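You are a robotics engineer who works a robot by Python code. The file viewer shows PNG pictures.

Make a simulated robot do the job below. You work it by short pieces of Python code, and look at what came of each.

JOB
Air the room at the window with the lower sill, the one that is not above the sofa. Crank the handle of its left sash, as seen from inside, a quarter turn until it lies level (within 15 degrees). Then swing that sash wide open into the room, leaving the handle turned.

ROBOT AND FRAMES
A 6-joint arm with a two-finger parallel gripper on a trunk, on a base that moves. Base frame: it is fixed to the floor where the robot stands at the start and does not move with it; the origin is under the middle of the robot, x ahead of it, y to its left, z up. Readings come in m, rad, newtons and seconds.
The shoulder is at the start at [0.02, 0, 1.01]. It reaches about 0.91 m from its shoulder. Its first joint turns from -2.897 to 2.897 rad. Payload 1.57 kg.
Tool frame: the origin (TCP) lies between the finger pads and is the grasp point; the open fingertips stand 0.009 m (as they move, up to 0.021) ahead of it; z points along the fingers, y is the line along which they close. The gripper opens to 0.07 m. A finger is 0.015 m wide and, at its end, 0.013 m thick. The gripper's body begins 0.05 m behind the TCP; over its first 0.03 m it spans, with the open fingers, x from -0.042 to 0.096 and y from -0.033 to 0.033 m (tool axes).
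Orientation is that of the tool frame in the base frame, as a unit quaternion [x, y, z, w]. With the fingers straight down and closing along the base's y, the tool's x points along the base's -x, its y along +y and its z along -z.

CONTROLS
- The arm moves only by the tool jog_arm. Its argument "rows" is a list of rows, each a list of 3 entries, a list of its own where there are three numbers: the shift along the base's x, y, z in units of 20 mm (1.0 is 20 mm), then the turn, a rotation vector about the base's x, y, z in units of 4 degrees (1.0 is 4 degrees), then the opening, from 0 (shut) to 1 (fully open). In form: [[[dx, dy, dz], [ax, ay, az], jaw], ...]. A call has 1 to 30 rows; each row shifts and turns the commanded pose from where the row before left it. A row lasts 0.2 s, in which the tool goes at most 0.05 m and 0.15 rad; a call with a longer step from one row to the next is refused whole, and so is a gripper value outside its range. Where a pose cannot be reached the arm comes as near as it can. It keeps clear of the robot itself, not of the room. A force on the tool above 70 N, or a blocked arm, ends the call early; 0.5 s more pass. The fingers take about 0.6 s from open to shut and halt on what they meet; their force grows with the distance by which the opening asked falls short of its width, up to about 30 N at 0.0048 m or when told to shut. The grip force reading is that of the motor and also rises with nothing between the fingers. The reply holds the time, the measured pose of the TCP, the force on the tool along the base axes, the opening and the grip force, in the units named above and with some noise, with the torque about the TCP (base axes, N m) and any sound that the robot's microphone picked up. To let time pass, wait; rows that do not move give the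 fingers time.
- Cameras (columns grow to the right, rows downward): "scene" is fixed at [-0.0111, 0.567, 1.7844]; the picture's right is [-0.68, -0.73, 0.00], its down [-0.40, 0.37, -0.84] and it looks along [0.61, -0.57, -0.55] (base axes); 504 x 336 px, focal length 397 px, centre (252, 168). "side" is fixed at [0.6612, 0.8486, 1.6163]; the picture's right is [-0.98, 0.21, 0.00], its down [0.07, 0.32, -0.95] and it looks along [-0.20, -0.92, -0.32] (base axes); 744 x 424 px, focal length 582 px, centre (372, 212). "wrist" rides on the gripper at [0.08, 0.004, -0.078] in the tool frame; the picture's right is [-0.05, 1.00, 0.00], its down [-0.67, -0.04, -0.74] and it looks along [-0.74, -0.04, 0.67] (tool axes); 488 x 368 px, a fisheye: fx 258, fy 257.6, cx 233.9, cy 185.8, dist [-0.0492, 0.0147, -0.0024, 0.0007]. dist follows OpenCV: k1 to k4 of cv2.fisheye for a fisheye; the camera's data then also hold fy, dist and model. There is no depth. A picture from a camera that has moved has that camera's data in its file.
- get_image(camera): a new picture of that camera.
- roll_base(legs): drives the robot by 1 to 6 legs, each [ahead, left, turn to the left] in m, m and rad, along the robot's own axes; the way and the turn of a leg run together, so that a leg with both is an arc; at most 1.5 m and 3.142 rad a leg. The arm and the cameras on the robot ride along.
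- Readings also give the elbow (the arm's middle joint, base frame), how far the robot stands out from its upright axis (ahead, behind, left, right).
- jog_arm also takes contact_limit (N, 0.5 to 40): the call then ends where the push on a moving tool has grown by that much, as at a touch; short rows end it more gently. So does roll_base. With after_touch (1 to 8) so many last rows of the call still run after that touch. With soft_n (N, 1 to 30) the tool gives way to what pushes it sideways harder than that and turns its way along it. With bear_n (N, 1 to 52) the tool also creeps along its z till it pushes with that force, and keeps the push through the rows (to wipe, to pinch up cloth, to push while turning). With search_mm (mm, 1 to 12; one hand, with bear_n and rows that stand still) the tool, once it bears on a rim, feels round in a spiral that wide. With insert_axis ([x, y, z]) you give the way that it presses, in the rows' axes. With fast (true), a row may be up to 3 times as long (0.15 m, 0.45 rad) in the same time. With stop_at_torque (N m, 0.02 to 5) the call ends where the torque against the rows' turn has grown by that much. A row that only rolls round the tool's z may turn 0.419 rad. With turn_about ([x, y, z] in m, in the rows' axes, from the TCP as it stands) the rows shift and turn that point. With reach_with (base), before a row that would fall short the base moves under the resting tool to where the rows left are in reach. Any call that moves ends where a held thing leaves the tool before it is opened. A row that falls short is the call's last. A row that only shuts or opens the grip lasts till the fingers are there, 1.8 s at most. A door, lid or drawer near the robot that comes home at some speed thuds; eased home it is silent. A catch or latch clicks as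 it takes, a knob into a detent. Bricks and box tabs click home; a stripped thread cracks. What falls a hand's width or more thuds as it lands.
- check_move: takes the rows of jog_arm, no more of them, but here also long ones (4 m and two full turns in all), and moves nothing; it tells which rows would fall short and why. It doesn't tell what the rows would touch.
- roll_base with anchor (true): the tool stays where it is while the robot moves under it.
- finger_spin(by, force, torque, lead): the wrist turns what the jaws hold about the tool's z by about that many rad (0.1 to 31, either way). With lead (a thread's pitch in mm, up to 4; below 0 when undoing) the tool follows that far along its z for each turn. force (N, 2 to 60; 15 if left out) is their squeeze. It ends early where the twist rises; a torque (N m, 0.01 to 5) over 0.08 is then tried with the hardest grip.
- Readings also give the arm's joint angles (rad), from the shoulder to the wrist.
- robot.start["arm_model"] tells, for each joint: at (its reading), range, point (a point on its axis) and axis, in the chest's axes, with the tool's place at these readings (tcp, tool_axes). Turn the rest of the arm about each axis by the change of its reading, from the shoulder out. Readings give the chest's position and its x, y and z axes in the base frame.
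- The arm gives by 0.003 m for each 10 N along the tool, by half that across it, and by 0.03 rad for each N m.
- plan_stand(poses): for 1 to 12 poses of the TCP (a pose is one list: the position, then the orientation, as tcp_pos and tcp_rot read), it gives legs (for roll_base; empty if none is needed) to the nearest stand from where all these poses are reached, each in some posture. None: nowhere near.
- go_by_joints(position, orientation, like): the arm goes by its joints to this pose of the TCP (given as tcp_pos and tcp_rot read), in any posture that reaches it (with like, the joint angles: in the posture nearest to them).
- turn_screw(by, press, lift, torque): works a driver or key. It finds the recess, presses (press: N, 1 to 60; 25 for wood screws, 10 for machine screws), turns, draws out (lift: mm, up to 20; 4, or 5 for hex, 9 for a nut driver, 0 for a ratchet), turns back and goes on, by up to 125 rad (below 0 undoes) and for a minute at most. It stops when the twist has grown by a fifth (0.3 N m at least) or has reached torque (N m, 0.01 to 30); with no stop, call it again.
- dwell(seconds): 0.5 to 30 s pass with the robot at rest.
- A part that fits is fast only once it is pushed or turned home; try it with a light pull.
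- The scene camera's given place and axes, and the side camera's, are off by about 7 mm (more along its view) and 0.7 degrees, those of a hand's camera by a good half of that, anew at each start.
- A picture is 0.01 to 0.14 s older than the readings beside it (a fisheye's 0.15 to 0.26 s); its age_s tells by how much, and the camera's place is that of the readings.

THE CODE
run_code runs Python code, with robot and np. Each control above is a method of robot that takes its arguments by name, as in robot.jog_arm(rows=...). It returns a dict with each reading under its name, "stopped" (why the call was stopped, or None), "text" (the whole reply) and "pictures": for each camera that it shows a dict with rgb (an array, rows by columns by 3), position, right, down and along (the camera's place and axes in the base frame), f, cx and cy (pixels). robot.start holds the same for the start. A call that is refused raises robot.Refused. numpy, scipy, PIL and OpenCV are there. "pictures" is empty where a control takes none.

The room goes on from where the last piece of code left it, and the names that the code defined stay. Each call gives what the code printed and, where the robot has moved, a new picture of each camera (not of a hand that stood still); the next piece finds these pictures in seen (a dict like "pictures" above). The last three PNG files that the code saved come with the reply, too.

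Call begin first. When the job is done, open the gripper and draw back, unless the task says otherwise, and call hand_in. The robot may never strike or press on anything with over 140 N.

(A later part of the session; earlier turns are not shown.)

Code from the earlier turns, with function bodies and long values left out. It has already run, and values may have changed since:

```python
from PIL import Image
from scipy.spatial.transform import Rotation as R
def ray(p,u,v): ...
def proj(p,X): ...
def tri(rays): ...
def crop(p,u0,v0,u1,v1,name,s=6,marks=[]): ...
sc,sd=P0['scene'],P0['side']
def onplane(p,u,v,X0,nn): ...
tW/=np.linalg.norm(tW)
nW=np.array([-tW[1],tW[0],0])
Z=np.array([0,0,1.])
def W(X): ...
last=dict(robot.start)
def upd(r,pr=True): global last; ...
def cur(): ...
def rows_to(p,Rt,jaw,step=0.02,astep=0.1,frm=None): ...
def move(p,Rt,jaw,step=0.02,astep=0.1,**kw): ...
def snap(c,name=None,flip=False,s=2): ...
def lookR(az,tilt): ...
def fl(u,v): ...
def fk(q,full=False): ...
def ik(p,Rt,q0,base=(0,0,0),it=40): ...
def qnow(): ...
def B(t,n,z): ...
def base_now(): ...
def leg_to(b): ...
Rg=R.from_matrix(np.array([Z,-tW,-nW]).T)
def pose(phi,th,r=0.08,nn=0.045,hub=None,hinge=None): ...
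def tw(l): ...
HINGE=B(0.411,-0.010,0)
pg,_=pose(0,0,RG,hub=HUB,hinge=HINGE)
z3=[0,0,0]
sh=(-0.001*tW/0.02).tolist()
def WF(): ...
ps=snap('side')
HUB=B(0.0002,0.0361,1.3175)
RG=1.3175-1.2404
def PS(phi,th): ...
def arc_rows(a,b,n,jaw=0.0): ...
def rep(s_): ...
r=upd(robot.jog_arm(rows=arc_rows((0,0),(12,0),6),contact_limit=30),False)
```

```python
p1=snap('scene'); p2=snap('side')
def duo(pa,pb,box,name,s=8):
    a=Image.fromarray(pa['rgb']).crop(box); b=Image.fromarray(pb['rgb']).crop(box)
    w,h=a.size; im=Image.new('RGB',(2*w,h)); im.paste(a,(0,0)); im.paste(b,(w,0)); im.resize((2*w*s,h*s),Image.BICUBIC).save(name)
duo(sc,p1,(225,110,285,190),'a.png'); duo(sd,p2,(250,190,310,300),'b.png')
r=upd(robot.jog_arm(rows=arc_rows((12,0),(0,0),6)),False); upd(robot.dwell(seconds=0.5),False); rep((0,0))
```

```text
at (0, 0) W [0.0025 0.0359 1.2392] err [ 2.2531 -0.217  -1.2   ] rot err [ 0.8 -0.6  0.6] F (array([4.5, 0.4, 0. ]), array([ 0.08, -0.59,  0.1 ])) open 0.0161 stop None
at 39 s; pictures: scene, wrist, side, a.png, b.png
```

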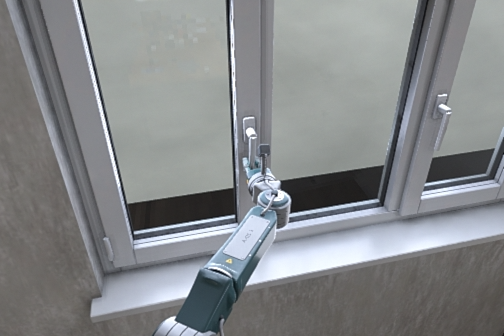

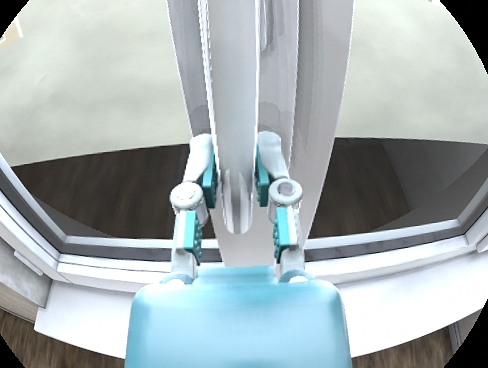

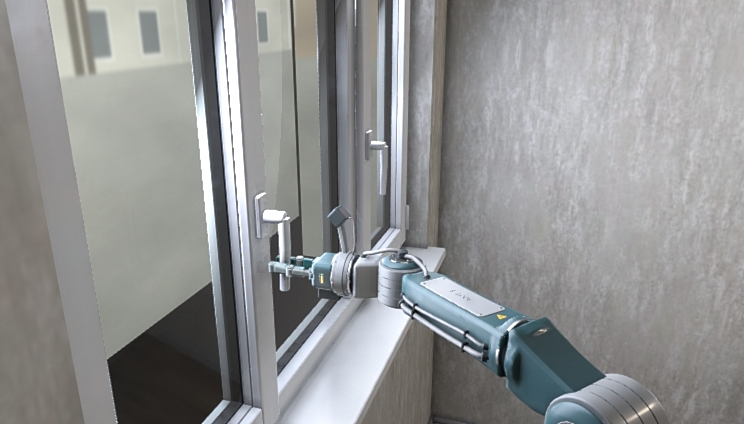

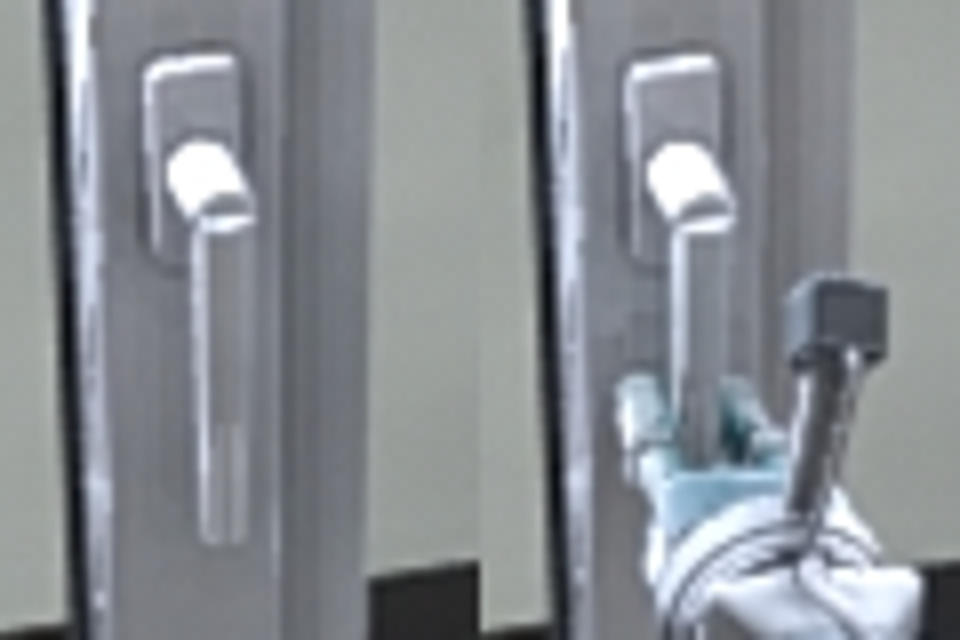

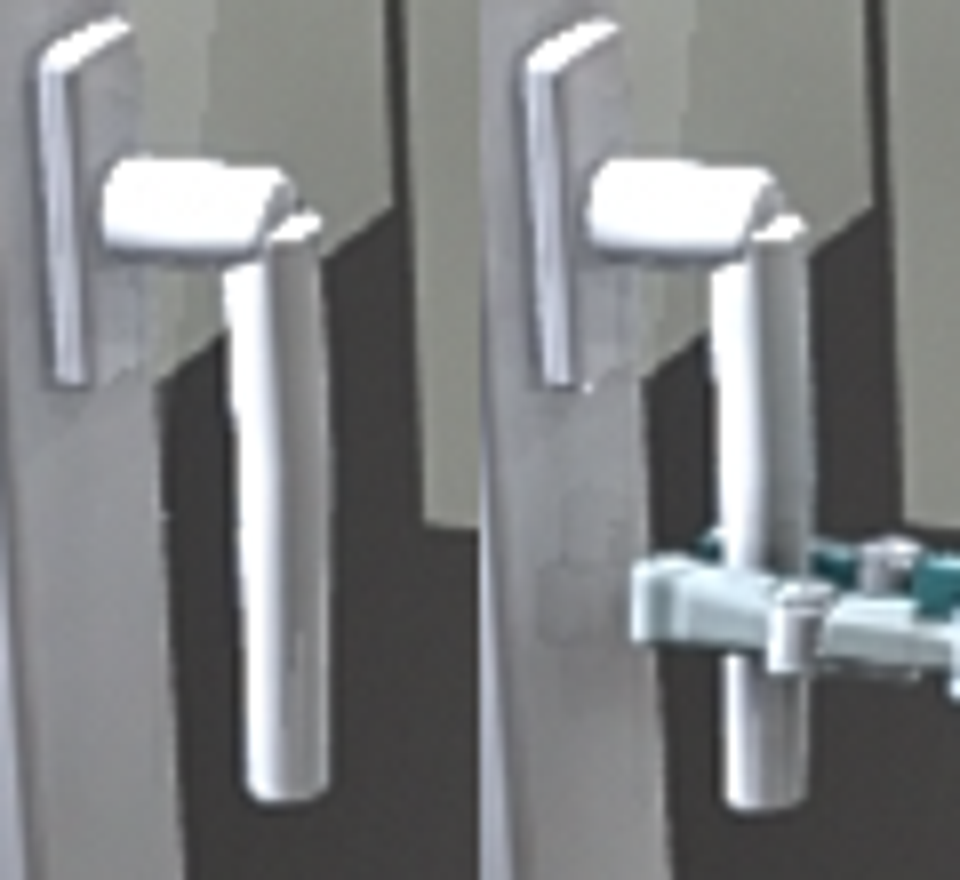

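```python
upd(robot.jog_arm(rows=[[z3,z3,0.6]]*4),False); rep((0,0))
RG=0.104
pg,Rt=PS(1.7,0)
move(pg,Rt,0.6,step=0.006,contact_limit=8); rep((1.7,0))
upd(robot.jog_arm(rows=[[z3,z3,0.4],[z3,z3,0.3],[z3,z3,0.0],[z3,z3,0.0],[z3,z3,0.0]]),False)
upd(robot.dwell(seconds=0.5),False); rep((1.7,0))
pw=snap('wrist','a.png')
ps=snap('side'); crop(ps,230,170,400,320,'b.png',6)
```

```text
at (0, 0) W [0.0019 0.0344 1.2417] err [ 1.6986 -1.6773  1.3   ] rot err [ 1.1 -0.7  0.5] F (array([ 0.3,  1. , -0.6]), array([0., 0., 0.])) open 0.0418 stop None
{'clock': 42.0, 'tcp_pos': [0.6214, -0.0149, 1.2113], 'tcp_rot': [0.684, -0.183, 0.684, 0.176], 'ft_force': [0.0, -0.5, 0.1], 'torque': [0.01, -0.04, 0.0], 'opening': 0.0417, 'grasp_force': 0.0, 'joint angles': [0.682, 0.862, 0.0, 0.82, -1.436, -0.693, -1.737], 'robot x, y, heading': [0.1972, 0.7046, -0.521], 'stopped': None}
at (1.7, 0) W [0.0022 0.0354 1.2113] err [-1.1205 -0.7238 -2.2458] rot err [-0.9  0.7 -0. ] F (array([-0.4, -0.2,  0.1]), array([-0.03, -0.03,  0.  ])) open 0.0417 stop None
at (1.7, 0) W [0.0043 0.0375 1.2117] err [ 1.0131  1.397  -1.8458] rot err [-0.6  0.3 -0.1] F (array([5. , 1.7, 2.4]), array([ 0.15, -0.37,  0.21])) open 0.0164 stop None
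at 44 s; pictures: scene, wrist, side, a.png, b.png
```

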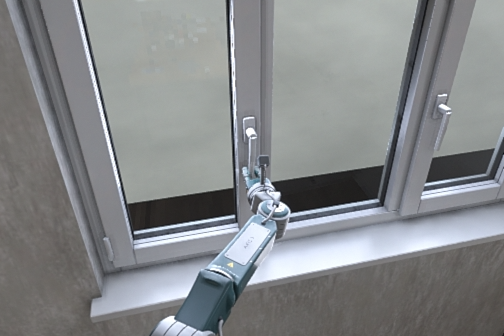

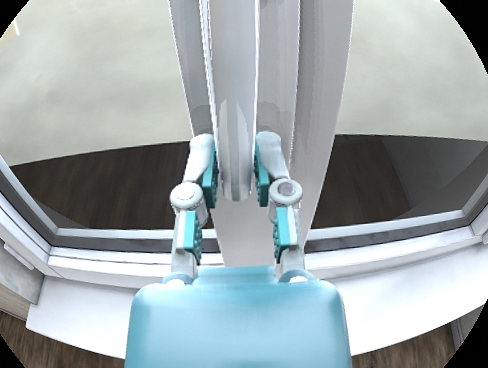

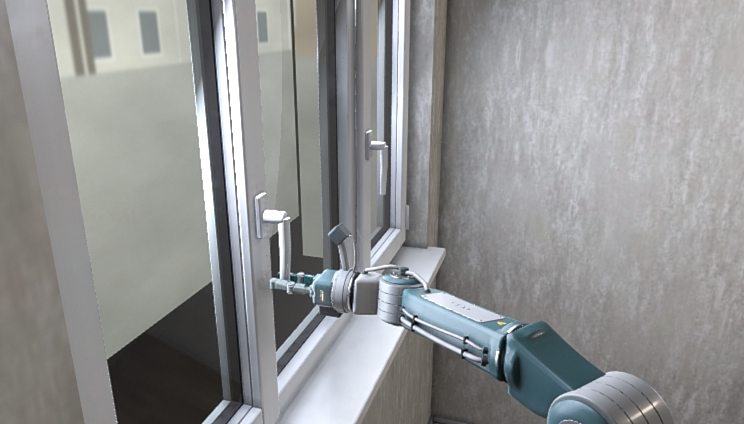

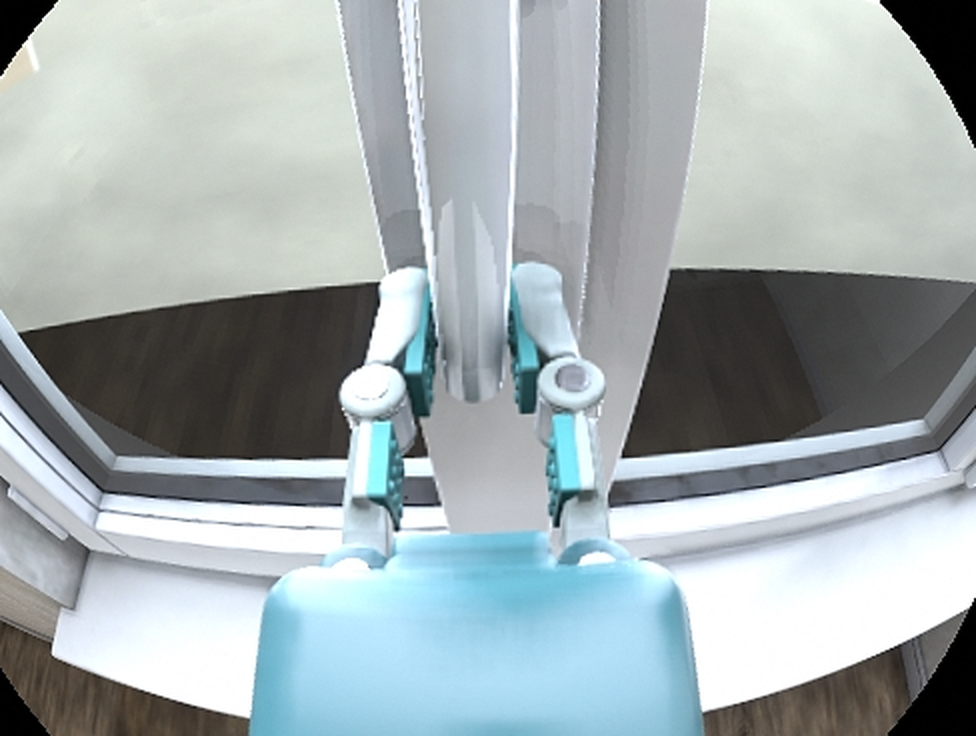

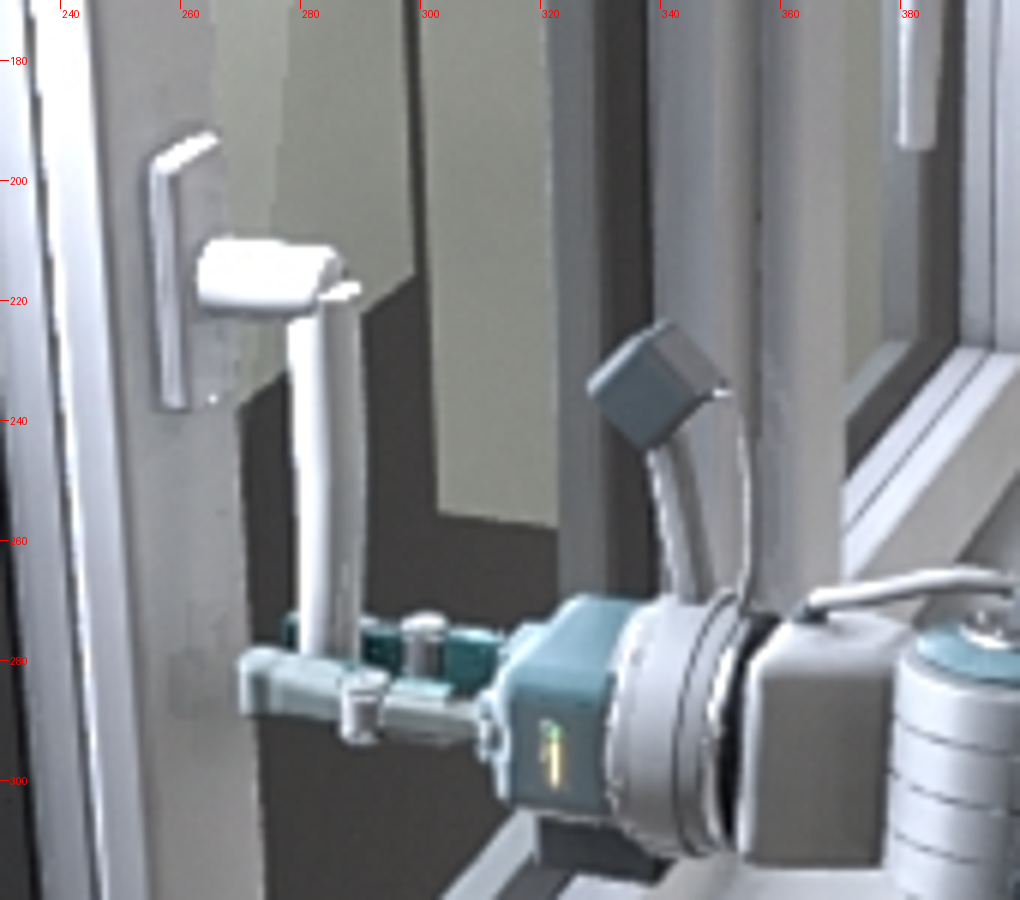

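```python
def hstate():
    p,Rt=cur(); d=p-HUB; a=d@tW; b=-d[2]
    phi=np.degrees(np.arctan2(a,b)); rr=np.hypot(a,b)
    er=(a*tW-b*Z)/rr; et=np.cross(-nW,er)
    f=np.array(last['ft_force']); tq=np.array(last['torque'])
    roll=np.degrees((Rt*Rg.inv()).as_rotvec()@(-nW))
    return dict(phi=phi,r=rr,n=d@nW,er=er,et=et,Ft=f@et,Fr=f@er,Fn=f@nW,M=-(f@et*rr+tq@(-nW)),roll=roll)
def hprint(h): print('phi %.1f roll %.1f r %.4f n %.4f Ft %.1f Fr %.1f Fn %.1f M %.2f open %.4f'%(h['phi'],h['roll'],h['r'],h['n'],h['Ft'],h['Fr'],h['Fn'],h['M'],last['opening']),last['stopped'],[l for l in last['text'].split('\n') if 'sound' in l.lower() or 'click' in l.lower()])
def hstep(ds,nrows=2,lead=1.0):
    h=hstate()
    da=np.degrees(ds/h['r'])
    et=R.from_rotvec(-nW*np.radians(da/2)).apply(h['et'])
    dp=et*ds+h['er']*np.clip(h['Fr']*0.00015,-0.002,0.002)+nW*np.clip(h['Fn']*0.0001,-0.001,0.001)
    dr=np.clip(h['phi']+lead-h['roll'],-8,10)
    rows=[[(dp/nrows/0.02).tolist(),(-nW*dr/nrows/4).tolist(),0.0]]*nrows
    upd(robot.jog_arm(rows=rows),False); h=hstate(); hprint(h); return h
h=hstate(); hprint(h)
for i in range(9):
    h=hstep(0.004 if h['Ft']>-20 else 0.003)
    if h['Ft']<-34 or last['stopped']: break
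```

```text
phi 2.2 roll 1.0 r 0.1059 n 0.0014 Ft 5.1 Fr -2.2 Fn 1.7 M -0.91 open 0.0164 None []
phi 2.2 roll 2.2 r 0.1060 n 0.0018 Ft -0.8 Fr -1.3 Fn -0.6 M 0.21 open 0.0164 None []
phi 2.4 roll 2.8 r 0.1059 n 0.0018 Ft -9.6 Fr -0.8 Fn 0.4 M 1.36 open 0.0164 None []
phi 2.5 roll 3.3 r 0.1058 n 0.0018 Ft -19.9 Fr -2.7 Fn -6.0 M 2.54 open 0.0164 None []
phi 3.4 roll 4.3 r 0.1054 n 0.0010 Ft -22.4 Fr -0.3 Fn -3.7 M 2.60 open 0.0164 None []
phi 4.9 roll 4.8 r 0.1063 n 0.0004 Ft -26.2 Fr -2.3 Fn -5.2 M 2.75 open 0.0164 None []
phi 6.9 roll 6.1 r 0.1054 n 0.0008 Ft -26.1 Fr -3.4 Fn -1.3 M 2.61 open 0.0164 None []
phi 8.1 roll 7.5 r 0.1069 n 0.0005 Ft -25.3 Fr -0.8 Fn 0.1 M 2.69 open 0.0164 None []
phi 9.7 roll 9.5 r 0.1056 n 0.0018 Ft -25.6 Fr -3.1 Fn -0.1 M 2.67 open 0.0164 None []
phi 10.9 roll 10.5 r 0.1065 n 0.0003 Ft -25.7 Fr -1.1 Fn 0.8 M 2.72 open 0.0164 None []
at 51 s; pictures: scene, wrist, side
```

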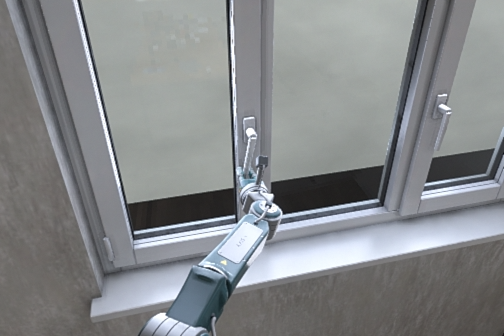

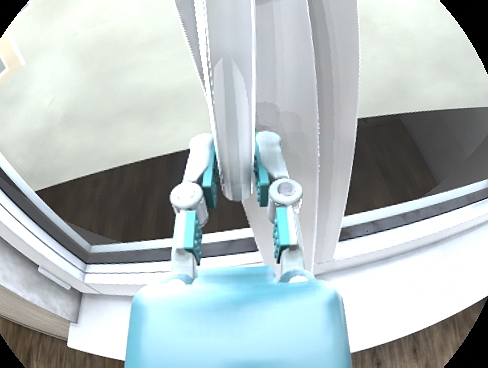

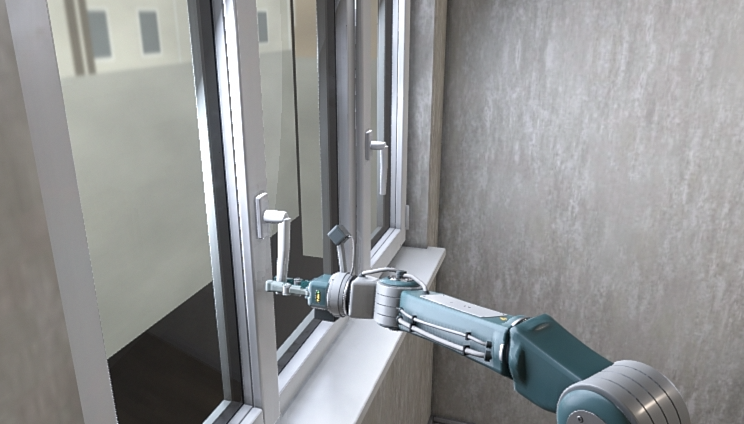

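```python
for i in range(14):
    h=hstep(0.007,3,lead=3.5)
    if h['Ft']<-38 or last['stopped'] or h['phi']>48 or last['opening']<0.012: break
```

```text
phi 14.7 roll 14.3 r 0.1054 n -0.0001 Ft -26.0 Fr -3.9 Fn -0.0 M 2.67 open 0.0164 None []
phi 18.6 roll 18.3 r 0.1065 n 0.0012 Ft -25.6 Fr -3.2 Fn -1.0 M 2.68 open 0.0164 None []
phi 22.2 roll 22.1 r 0.1065 n 0.0017 Ft -24.7 Fr -2.9 Fn 1.6 M 2.66 open 0.0164 None []
phi 25.2 roll 25.7 r 0.1052 n 0.0006 Ft -25.1 Fr -3.2 Fn 2.5 M 2.59 open 0.0164 None []
phi 29.3 roll 28.9 r 0.1065 n 0.0017 Ft -25.7 Fr -4.1 Fn 2.4 M 2.72 open 0.0164 None []
phi 32.7 roll 32.6 r 0.1055 n 0.0009 Ft -25.7 Fr -6.5 Fn -0.6 M 2.67 open 0.0164 None []
phi 36.1 roll 36.2 r 0.1071 n 0.0007 Ft -26.8 Fr -4.2 Fn 1.4 M 2.76 open 0.0164 None []
phi 40.0 roll 39.8 r 0.1064 n 0.0009 Ft -25.1 Fr -4.3 Fn 3.0 M 2.61 open 0.0164 None []
phi 44.2 roll 43.5 r 0.1062 n -0.0002 Ft -24.4 Fr -6.3 Fn 3.5 M 2.58 open 0.0164 None []
phi 47.6 roll 47.7 r 0.1051 n 0.0003 Ft -24.3 Fr -2.5 Fn 2.2 M 2.60 open 0.0164 None []
phi 51.2 roll 51.0 r 0.1059 n 0.0007 Ft -24.9 Fr -2.5 Fn 3.4 M 2.67 open 0.0164 None []
at 61 s; pictures: scene, wrist, side
```

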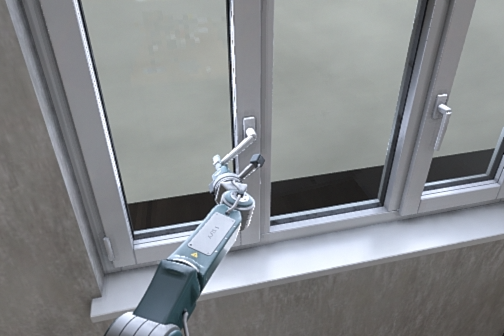

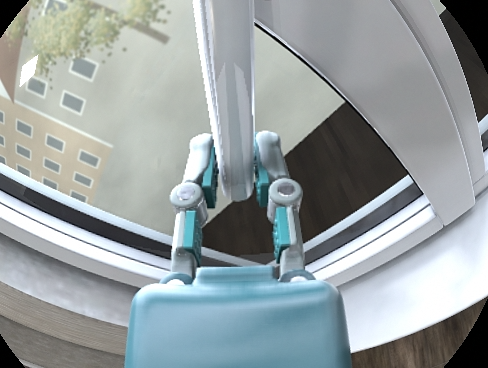

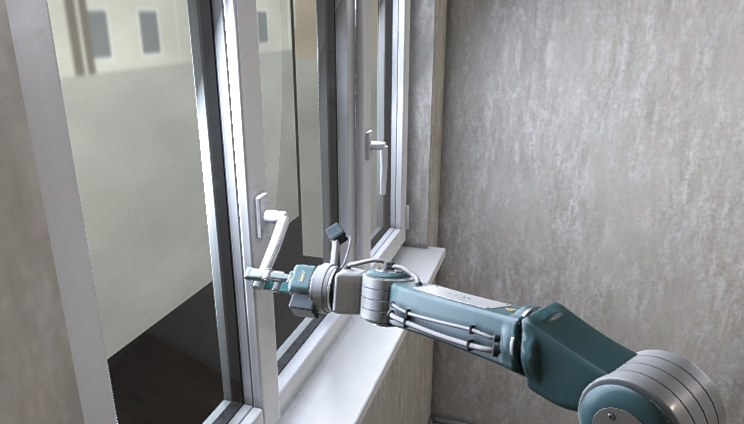

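```python
for i in range(18):
    rem=np.radians(90-h['phi'])*h['r']
    if rem<0.0012: break
    ds=min(0.007,max(0.002,rem*0.8))
    h=hstep(ds,3,lead=np.degrees(ds/h['r'])*0.9)
    if h['Ft']<-38 or last['stopped'] or last['opening']<0.012: break
print(last['text'])
```

```text
phi 54.6 roll 54.4 r 0.1066 n 0.0009 Ft -24.6 Fr -6.5 Fn 1.9 M 2.68 open 0.0164 None []
phi 58.8 roll 58.3 r 0.1072 n 0.0005 Ft -26.5 Fr -4.5 Fn 2.8 M 2.71 open 0.0164 None []
phi 63.0 roll 62.3 r 0.1056 n 0.0005 Ft -26.4 Fr -5.6 Fn 3.3 M 2.69 open 0.0164 None []
phi 66.2 roll 65.8 r 0.1066 n 0.0004 Ft -24.7 Fr -4.9 Fn 1.8 M 2.69 open 0.0164 None []
phi 69.8 roll 69.6 r 0.1057 n 0.0016 Ft -25.5 Fr -5.6 Fn 1.9 M 2.73 open 0.0164 None []
phi 73.4 roll 73.6 r 0.1070 n -0.0003 Ft -23.8 Fr -3.4 Fn 1.8 M 2.60 open 0.0164 None []
phi 77.1 roll 76.4 r 0.1066 n -0.0004 Ft -24.6 Fr -4.4 Fn -0.4 M 2.66 open 0.0164 None []
phi 81.0 roll 80.9 r 0.1062 n -0.0003 Ft -24.8 Fr -2.1 Fn 2.0 M 2.64 open 0.0164 None []
phi 85.1 roll 84.5 r 0.1057 n 0.0000 Ft -26.5 Fr -3.1 Fn 0.5 M 2.65 open 0.0164 None []
phi 89.6 roll 88.8 r 0.1061 n 0.0009 Ft -26.3 Fr -5.5 Fn 0.8 M 2.62 open 0.0164 None []
clock: 70.7
tcp_pos: [0.6711, 0.0766, 1.3168]
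tcp_rot: [-0.366, 0.615, -0.608, 0.345]
ft_force: [-3.5, -4.5, -26.3]
torque: [0.17, -0.05, 0.01]
opening: 0.0164
grasp_force: 29.8
joint angles: [0.545, 0.606, 0.0, 0.963, -1.614, -0.543, 0.014]
elbow: [0.3333, 0.4895, 1.2854]
joints allow a turn about the tool's z of: [2.967, -2.967]
robot x, y, heading: [0.1972, 0.7045, -0.521]
stands out: [0.745, 0.371, 0.334, 0.418]
chest position: [0.1985, 0.7013, 1.0091]
chest axes: [[0.8693, -0.4943, -0.0032], [0.4943, 0.8693, 0.0027], [0.0015, -0.0039, 1.0]]
at 71 s; pictures: scene, wrist, side
```

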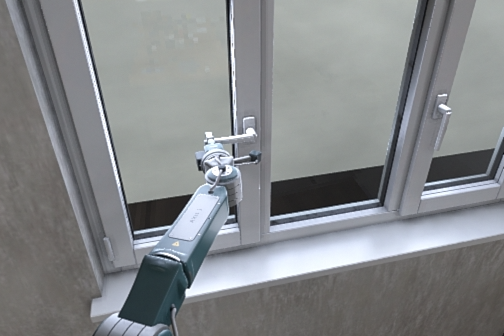

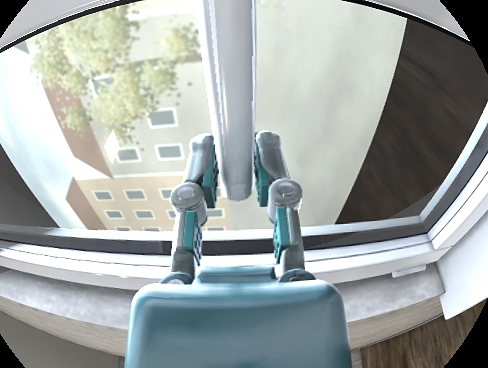

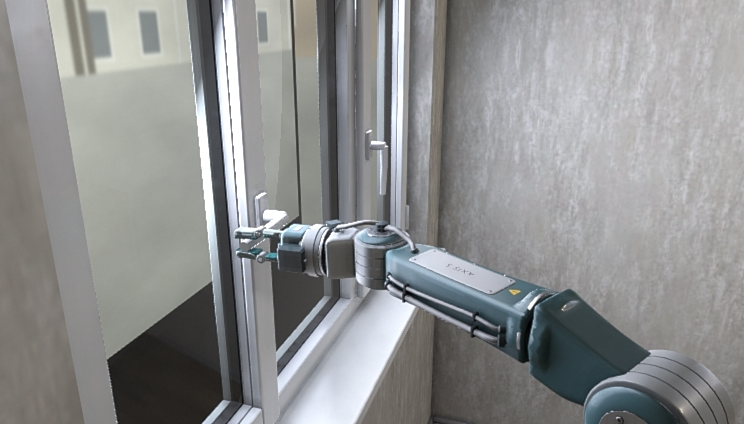

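```python
def relax(n=4,tol=2.5,g=0.00028):
    for i in range(n):
        f=np.array(last['ft_force'])
        if np.linalg.norm(f)<tol: break
        dp=np.clip(f*g,-0.006,0.006)
        upd(robot.jog_arm(rows=[[(dp/2/0.02).tolist(),z3,0.0]]*2+[[z3,z3,0.0]]*2),False)
        print('relax',WF(),W(last['tcp_pos']))
relax(); hprint(hstate())
upd(robot.jog_arm(rows=[[z3,z3,0.6]]*4),False); hprint(hstate())
RG=0.065
HUB=B(0.0002,0.0361,1.3165)
pg,Rt=PS(90,0)
move(pg,Rt,0.6,step=0.006,contact_limit=8); rep((90,0))
for th in (70,80,85,90):
    print(th,robot.check_move(rows=arc_rows((90,0),(90,th),28))['text'])
pw=snap('wrist','a.png')
ps=snap('scene'); crop(ps,180,100,290,200,'b.png',8)
```

```text
relax (array([ -4.2,   0.5, -17.9]), array([ 0.15, -0.21, -0.1 ])) [0.107  0.0372 1.317 ]
relax (array([ -2.2,  -0.4, -13.4]), array([ 0.16, -0.18, -0.15])) [0.1067 0.0372 1.3168]
relax (array([-0.4, -0.8, -8.5]), array([ 0.17, -0.28, -0.12])) [0.1067 0.0372 1.3168]
relax (array([-1.6, -1.4, -0.2]), array([ 0.08, -0.18, -0.2 ])) [0.1069 0.0378 1.3167]
phi 89.6 roll 88.6 r 0.1067 n 0.0017 Ft -0.2 Fr -1.6 Fn -1.4 M -0.15 open 0.0164 None []
phi 89.3 roll 88.7 r 0.1092 n 0.0011 Ft -0.1 Fr -0.2 Fn 0.4 M 0.01 open 0.0416 None []
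{'clock': 78.6, 'tcp_pos': [0.6512, 0.0387, 1.3103], 'tcp_rot': [0.362, -0.607, 0.613, -0.353], 'ft_force': [1.1, 0.7, 0.1], 'torque': [0.02, 0.01, 0.01], 'opening': 0.0416, 'grasp_force': 0.0, 'joint angles': [0.607, 0.719, 0.0, 0.806, -1.63, -0.614, 0.058], 'robot x, y, heading': [0.1972, 0.7046, -0.521], 'stopped': None}
at (90, 0) W [0.0635 0.0357 1.3103] err [-1.7093 -0.3682 -6.2   ] rot err [-0.8  0.4  0.2] F (array([ 1.1, -0.6,  0.1]), array([ 0.02, -0.01,  0.01])) open 0.0416 stop None
70 every row is in reach
80 every row is in reach
85 every row is in reach
90 would fall short: row 28 (row 28: joint 5 at its end (1 is at the shoulder); short by 0.013 m and 0.035 rad; no clear posture reaches the last pose from here; it does with the base 0.071 m ahead and 0.071 to the left; it does with the tool turned by [0.157, -0.087, 0.175] rad about the base axes; with reach_with the robot looks for a place from which the rows are in reach)
at 79 s; pictures: scene, wrist, side, a.png, b.png
```

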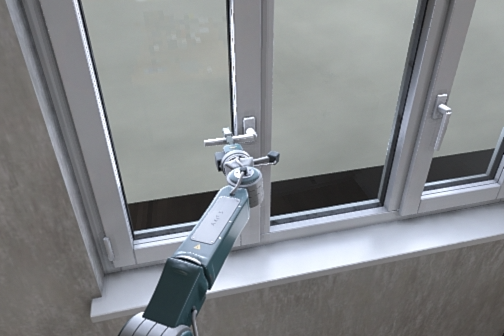

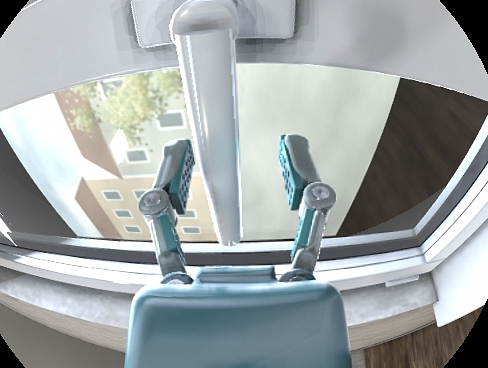

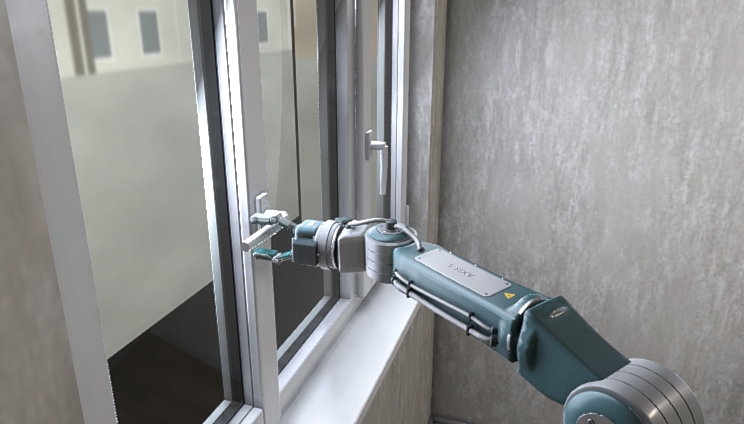

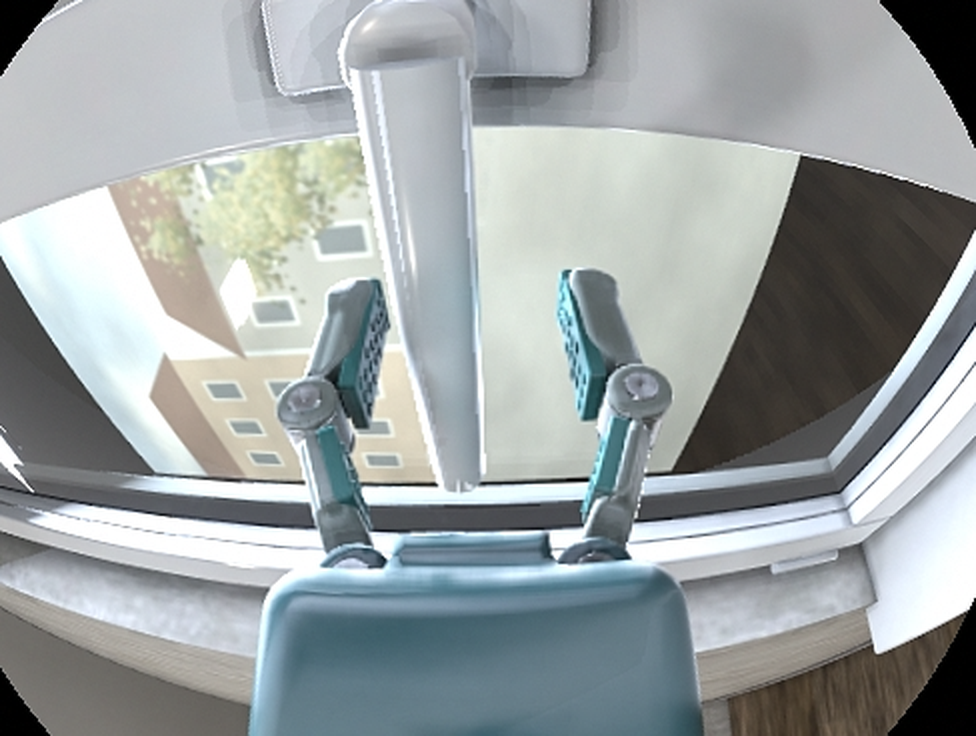

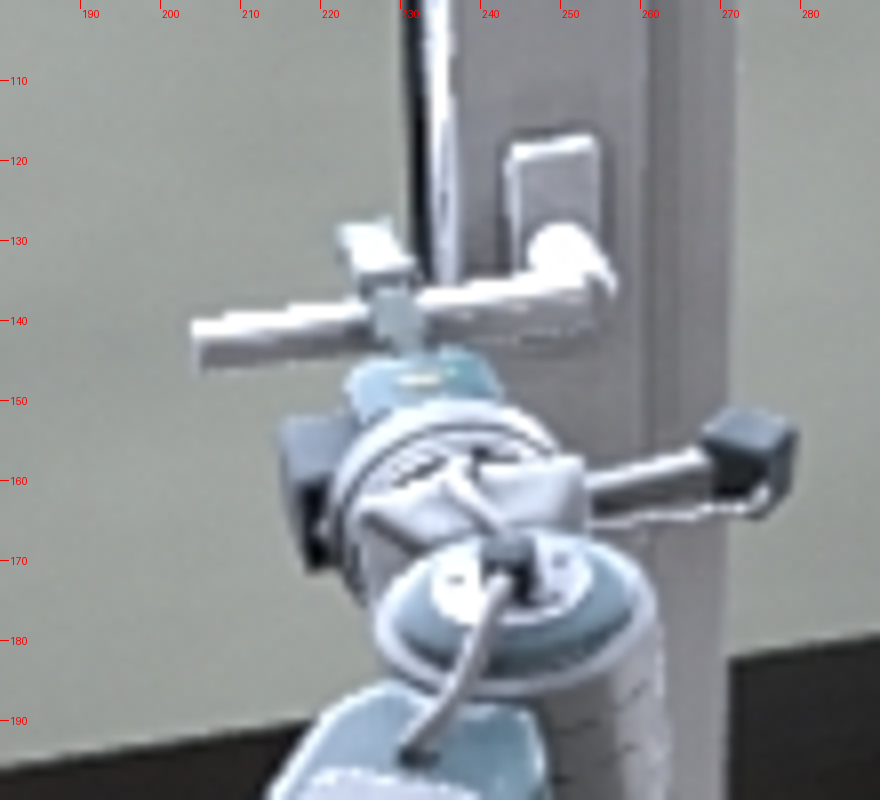

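```python
HUB=B(0.0002,0.0361,1.3172)
pg,Rt=PS(90,0)
move(pg,Rt,0.6,step=0.003); upd(robot.dwell(seconds=0.5),False); rep((90,0))
p,_=cur()
if abs(p[2]-pg[2])<0.003:
    upd(robot.jog_arm(rows=[[z3,z3,0.4],[z3,z3,0.3],[z3,z3,0.0],[z3,z3,0.0],[z3,z3,0.0]]),False)
    upd(robot.dwell(seconds=0.5),False); rep((90,0))
    relax()
```

```text
{'clock': 79.6, 'tcp_pos': [0.6519, 0.0405, 1.318], 'tcp_rot': [0.356, -0.609, 0.612, -0.359], 'ft_force': [0.4, 0.5, -0.3], 'torque': [0.01, 0.01, 0.03], 'opening': 0.0416, 'grasp_force': 0.0, 'joint angles': [0.606, 0.714, 0.0, 0.796, -1.649, -0.614, 0.101], 'robot x, y, heading': [0.1972, 0.7046, -0.521], 'stopped': None}
at (90, 0) W [0.0653 0.036  1.3178] err [ 0.1154 -0.1433  0.6   ] rot err [-0.  -0.3  0.2] F (array([ 0.2,  0.2, -0.6]), array([ 0.04, -0.  ,  0.  ])) open 0.0416 stop None
at (90, 0) W [0.0659 0.0349 1.317 ] err [ 0.7046 -1.1887 -0.2   ] rot err [-0.1 -0.1  0.1] F (array([-0.4, -0.1,  0.3]), array([0.03, 0.27, 0.03])) open 0.0166 stop None
at 82 s; pictures: scene, wrist, side
```

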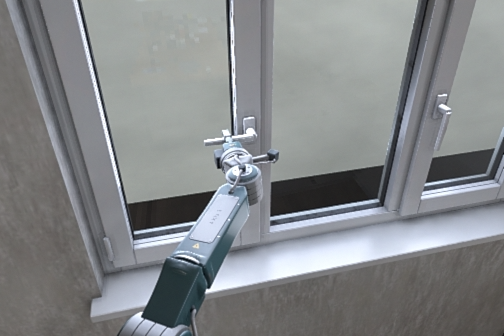

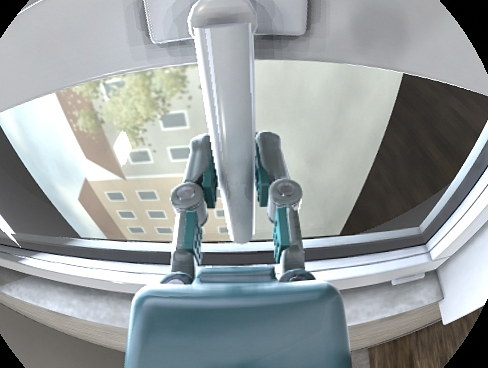

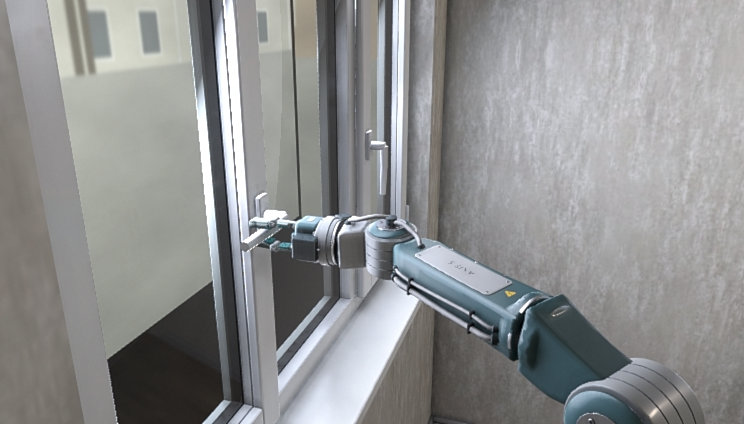

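```python
P90,R90=PS(90,0)
def sstate():
    p,Rt=cur(); d=p-HINGE; d[2]=0; d0=P90-HINGE; d0[2]=0
    th=-np.degrees(np.arctan2(np.cross(d0,d)[2],d0@d)); rr=np.linalg.norm(d); er=d/rr; et=np.cross(-Z,er)
    f=np.array(last['ft_force']); rv=(Rt*R90.inv()).as_rotvec()
    return dict(th=th,r=rr,z=p[2],er=er,et=et,Ft=f@et,Fr=f@er,Fz=f[2],yaw=-np.degrees(rv[2]))
def sprint(s): print('th %.1f yaw %.1f r %.4f z %.4f Ft %.1f Fr %.1f Fz %.1f open %.4f'%(s['th'],s['yaw'],s['r'],s['z'],s['Ft'],s['Fr'],s['Fz'],last['opening']),last['torque'],qnow().round(2),last['stopped'],[l for l in last['text'].split('\n') if 'sound' in l.lower() or 'click' in l.lower()])
def sstep(ds,nrows=2,follow=True,**kw):
    s=sstate(); da=ds/s['r']; rows=[]
    corr=s['er']*np.clip(s['Fr']*0.00015,-0.002,0.002)+Z*np.clip(s['Fz']*0.00012,-0.002,0.002)
    dy=np.clip(s['th']-s['yaw'],-3,3)*0.7+(np.degrees(da) if follow else 0)
    for i in range(nrows):
        et=R.from_rotvec(-Z*da*(i+0.5)/nrows).apply(s['et'])
        rows.append([((et*ds+corr)/nrows/0.02).tolist(),(-Z*dy/nrows/4).tolist(),0.0])
    upd(robot.jog_arm(rows=rows,**kw),False); s=sstate(); sprint(s); return s
s=sstate(); sprint(s)
for i in range(10):
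    s=sstep(0.003,2,follow=False)
    if s['Ft']<-30 or last['stopped'] or s['th']>3: break
```

```text
th -0.2 yaw -0.1 r 0.3480 z 1.3170 Ft -0.2 Fr 0.4 Fz 0.3 open 0.0166 [-0.22, 0.16, 0.03] [ 0.61  0.72  0.79 -1.65 -0.61  0.1 ] None []
th 0.3 yaw 0.1 r 0.3481 z 1.3167 Ft -2.0 Fr 0.7 Fz 0.3 open 0.0166 [-0.25, 0.05, -0.18] [ 0.61  0.7   0.82 -1.64 -0.61  0.08] None []
th 0.8 yaw 0.1 r 0.3480 z 1.3163 Ft -2.6 Fr -1.1 Fz 0.6 open 0.0166 [-0.19, 0.05, -0.18] [ 0.61  0.69  0.84 -1.62 -0.61  0.06] None []
th 1.4 yaw 0.5 r 0.3498 z 1.3176 Ft -2.8 Fr -0.5 Fz -0.3 open 0.0166 [-0.32, 0.08, -0.14] [ 0.61  0.67  0.87 -1.6  -0.61  0.04] None []
th 2.1 yaw 1.0 r 0.3495 z 1.3175 Ft -1.1 Fr -0.8 Fz 0.4 open 0.0166 [-0.16, 0.29, 0.13] [ 0.61  0.66  0.9  -1.58 -0.6   0.02] None []
th 2.6 yaw 1.7 r 0.3487 z 1.3177 Ft -0.8 Fr 0.2 Fz 0.4 open 0.0166 [-0.28, 0.27, 0.05] [ 0.61  0.64  0.92 -1.57 -0.58 -0.  ] None []
th 2.9 yaw 2.3 r 0.3485 z 1.3173 Ft -0.7 Fr 2.8 Fz -3.1 open 0.0166 [-0.31, 0.18, -0.13] [ 0.61  0.62  0.95 -1.55 -0.57 -0.02] None []
th 3.5 yaw 3.1 r 0.3482 z 1.3167 Ft -1.7 Fr 0.1 Fz -4.8 open 0.0166 [-0.1, 0.05, -0.12] [ 0.61  0.61  0.98 -1.54 -0.56 -0.04] None []
at 88 s; pictures: scene, wrist, side
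```

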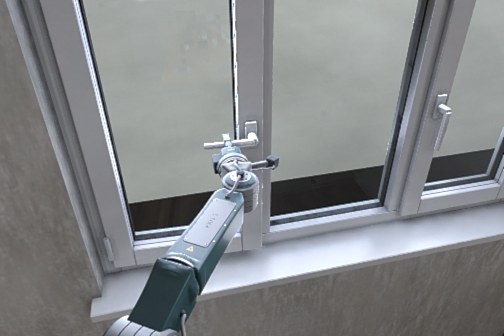

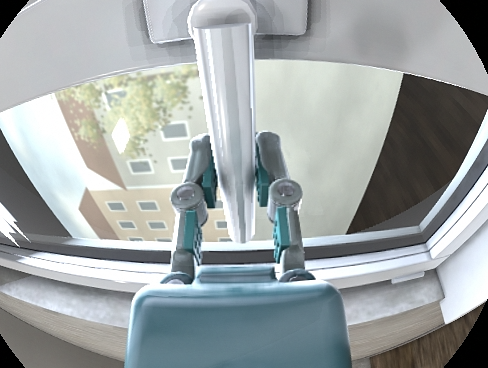

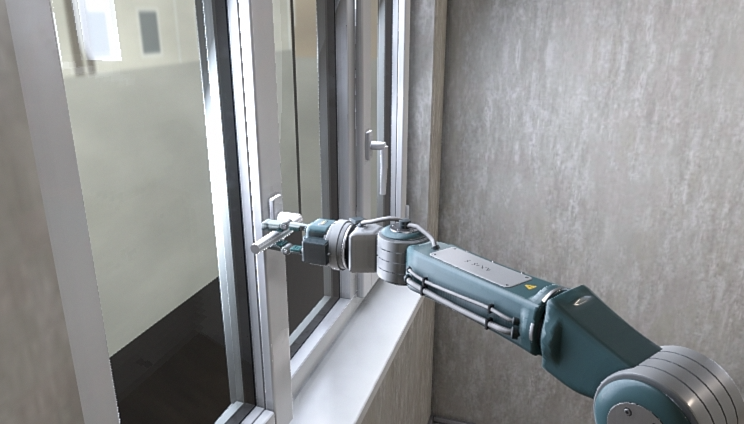

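```python
for i in range(14):
    s=sstep(0.022,5)
    if np.linalg.norm(last['ft_force'])>18 or last['stopped'] or s['th']>44: break
```

```text
th 7.2 yaw 6.8 r 0.3492 z 1.3165 Ft 0.4 Fr -0.0 Fz -3.2 open 0.0166 [-0.31, 0.12, -0.16] [ 0.6   0.51  1.14 -1.42 -0.49 -0.17] None []
th 11.0 yaw 10.6 r 0.3486 z 1.3168 Ft -1.4 Fr 2.1 Fz -0.1 open 0.0166 [-0.33, 0.12, -0.1] [ 0.59  0.42  1.28 -1.28 -0.43 -0.32] None []
th 14.4 yaw 14.5 r 0.3487 z 1.3175 Ft 1.9 Fr 1.6 Fz -0.6 open 0.0166 [-0.28, 0.22, 0.04] [ 0.58  0.34  1.39 -1.12 -0.37 -0.48] None []
th 18.2 yaw 18.1 r 0.3486 z 1.3170 Ft -1.7 Fr 2.3 Fz 0.1 open 0.0166 [-0.28, 0.11, -0.04] [ 0.56  0.27  1.49 -0.92 -0.32 -0.67] None []
th 21.7 yaw 22.0 r 0.3501 z 1.3164 Ft -0.3 Fr 0.2 Fz -1.0 open 0.0166 [-0.26, 0.19, -0.15] [ 0.54  0.2   1.59 -0.65 -0.27 -0.94] None []
th 25.3 yaw 25.3 r 0.3501 z 1.3169 Ft -0.5 Fr 0.6 Fz 0.0 open 0.0166 [-0.18, 0.2, -0.13] [ 0.52  0.14  1.67 -0.33 -0.25 -1.25] None []
th 29.0 yaw 29.1 r 0.3487 z 1.3174 Ft -1.9 Fr -0.5 Fz 1.8 open 0.0166 [-0.19, 0.21, -0.19] [ 0.48  0.07  1.74  0.07 -0.25 -1.64] None []
th 32.7 yaw 32.6 r 0.3496 z 1.3170 Ft -1.3 Fr 0.3 Fz 1.1 open 0.0166 [-0.18, 0.17, -0.14] [ 0.44  0.02  1.81  0.44 -0.29 -1.99] None []
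th 36.4 yaw 36.2 r 0.3487 z 1.3163 Ft -1.7 Fr 3.2 Fz -0.2 open 0.0166 [-0.23, 0.1, -0.12] [ 0.39 -0.03  1.86  0.74 -0.35 -2.28] None []
th 39.8 yaw 40.2 r 0.3499 z 1.3163 Ft -1.2 Fr 1.9 Fz 2.3 open 0.0166 [-0.15, 0.17, -0.17] [ 0.34 -0.08  1.91  0.95 -0.44 -2.48] None []
th 43.4 yaw 43.3 r 0.3488 z 1.3174 Ft 0.7 Fr -2.7 Fz 0.3 open 0.0166 [-0.08, 0.31, -0.07] [ 0.28 -0.12  1.95  1.08 -0.54 -2.59] None []
th 46.9 yaw 46.9 r 0.3487 z 1.3167 Ft -0.7 Fr -3.2 Fz 0.0 open 0.0166 [-0.07, 0.25, -0.17] [ 0.21 -0.14  1.98  1.2  -0.65 -2.69] None []
at 106 s; pictures: scene, wrist, side
```

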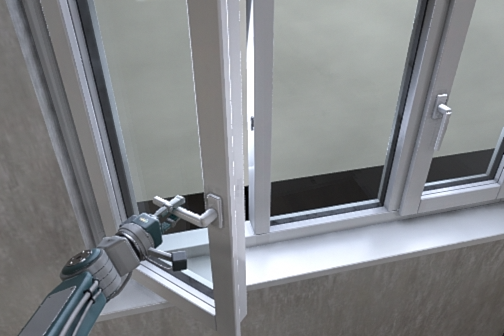

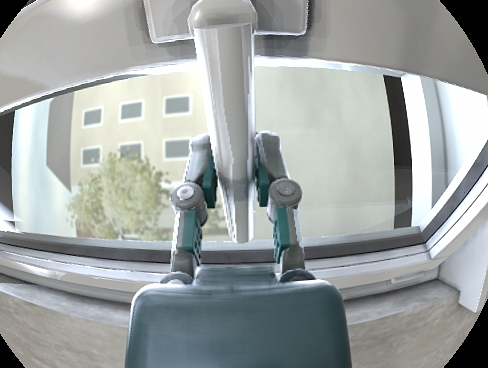

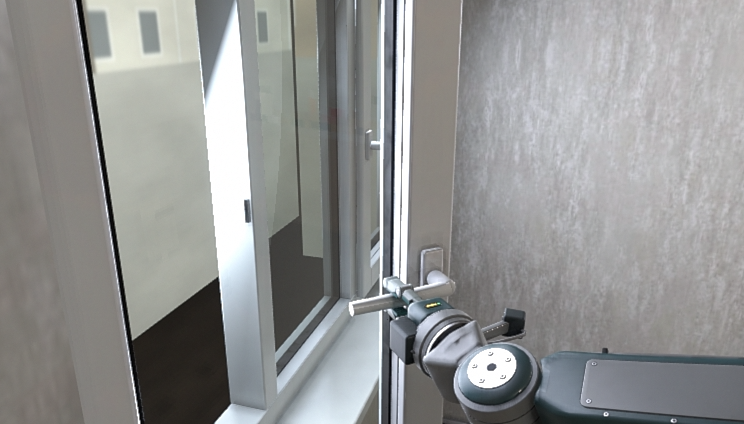

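```python
for i in range(8):
    s=sstep(0.022,5)
    if np.linalg.norm(last['ft_force'])>18 or last['stopped'] or s['th']>63: break
for k in range(2):
    if last['stopped'] or np.linalg.norm(last['ft_force'])>15: break
    r=upd(robot.roll_base(legs=[[-0.01,0.09,0.0]],anchor=True),False); s=sstate(); sprint(s); print(W([*base_now()[:2],0]))
    relax(tol=4)
print(last['text'])
```

```text
th 50.5 yaw 50.4 r 0.3484 z 1.3169 Ft -1.0 Fr -4.4 Fz -1.1 open 0.0166 [0.07, 0.17, -0.06] [ 0.14 -0.16  2.    1.28 -0.77 -2.75] None []
th 54.2 yaw 54.1 r 0.3478 z 1.3170 Ft 0.0 Fr -1.8 Fz 0.5 open 0.0166 [0.14, 0.17, -0.06] [ 0.06 -0.18  2.01  1.35 -0.91 -2.8 ] None []
th 58.0 yaw 57.9 r 0.3477 z 1.3174 Ft 0.0 Fr -1.3 Fz 0.1 open 0.0166 [-0.1, 0.16, -0.03] [-0.02 -0.18  2.01  1.41 -1.05 -2.84] None []
th 61.5 yaw 61.6 r 0.3478 z 1.3172 Ft -0.5 Fr 2.4 Fz -0.9 open 0.0166 [0.04, 0.32, -0.13] [-0.1  -0.16  2.    1.46 -1.19 -2.86] None []
th 65.0 yaw 65.1 r 0.3481 z 1.3173 Ft -0.5 Fr -1.8 Fz -0.9 open 0.0166 [0.12, 0.17, 0.0] [-0.18 -0.15  1.98  1.5  -1.32 -2.87] None []
th 65.0 yaw 65.1 r 0.3481 z 1.3173 Ft 1.3 Fr -0.9 Fz 0.0 open 0.0166 [0.09, 0.14, -0.01] [ 0.09 -0.13  1.97  1.41 -1.07 -2.84] None []
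[0.5112 0.7663 0.    ]
th 65.3 yaw 65.1 r 0.3472 z 1.3177 Ft 1.6 Fr 1.8 Fz 0.1 open 0.0166 [0.03, 0.15, 0.03] [ 0.32 -0.05  1.89  1.31 -0.84 -2.78] None []
[0.6023 0.78   0.    ]
clock: 117.4
tcp_pos: [0.5225, 0.3931, 1.3177]
tcp_rot: [-0.025, -0.703, 0.71, 0.03]
ft_force: [-1.4, 1.9, 0.1]
torque: [0.03, 0.15, 0.03]
opening: 0.0166
grasp_force: 30.7
joint angles: [0.323, -0.054, 0.0, 1.89, 1.314, -0.845, -2.78]
elbow: [0.3005, 0.8485, 1.3733]
robot x, y, heading: [0.2674, 0.8735, -0.513]
stands out: [0.472, 0.364, 0.317, 0.33]
chest position: [0.268, 0.8714, 1.0093]
chest axes: [[0.87, -0.493, -0.0007], [0.493, 0.87, -0.0003], [0.0007, 0.0, 1.0]]
at 117 s; pictures: scene, wrist, side
```

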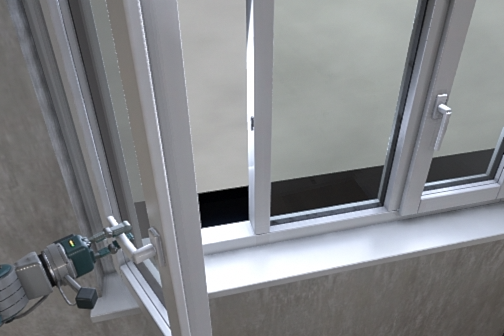

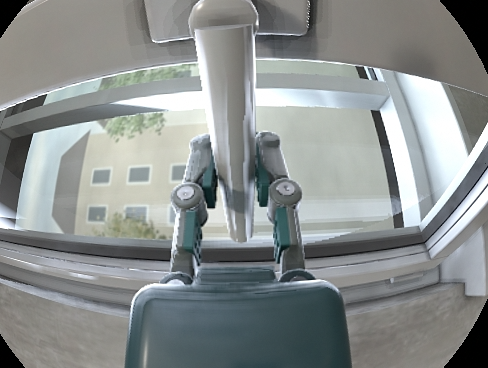

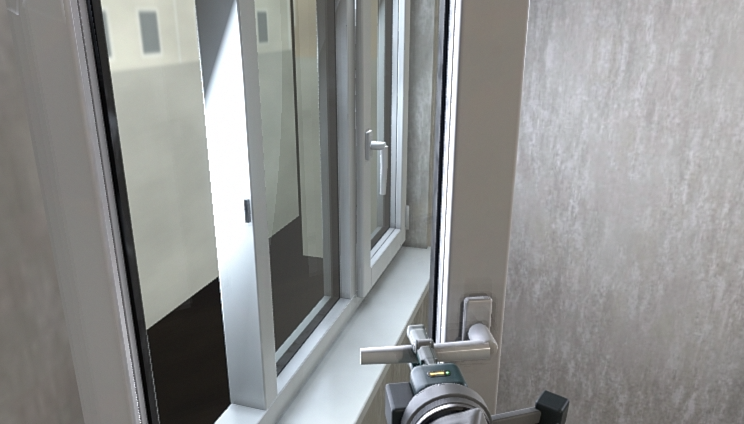

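```python
for i in range(16):
    rem=np.radians(89.5-s['th'])*s['r']
    if rem<0.003: break
    ds=min(0.02 if s['th']<76 else 0.008,rem)
    s=sstep(ds,5 if ds>0.01 else 3)
    if np.linalg.norm(last['ft_force'])>9 or last['stopped']: break
```

```text
th 68.4 yaw 68.6 r 0.3473 z 1.3165 Ft -1.2 Fr 1.5 Fz -0.5 open 0.0166 [0.1, 0.13, 0.02] [ 0.26 -0.06  1.89  1.37 -0.96 -2.82] None []
th 71.9 yaw 71.7 r 0.3478 z 1.3176 Ft -0.5 Fr -0.6 Fz -0.4 open 0.0166 [-0.14, -0.03, -0.06] [ 0.19 -0.06  1.89  1.41 -1.08 -2.84] None []
th 75.1 yaw 75.0 r 0.3472 z 1.3161 Ft -0.5 Fr -1.1 Fz -0.1 open 0.0166 [0.03, -0.04, -0.13] [ 0.13 -0.05  1.88  1.45 -1.19 -2.86] None []
th 78.6 yaw 78.5 r 0.3466 z 1.3168 Ft -0.6 Fr -1.0 Fz -0.7 open 0.0166 [-0.05, 0.06, -0.14] [ 0.07 -0.03  1.86  1.49 -1.31 -2.88] None []
th 78.8 yaw 79.6 r 0.3468 z 1.3176 Ft -11.6 Fr -5.0 Fz 0.1 open 0.0166 [0.1, -0.03, 0.16] [ 0.05 -0.02  1.85  1.5  -1.35 -2.88] None []
at 124 s; pictures: scene, wrist, side
```

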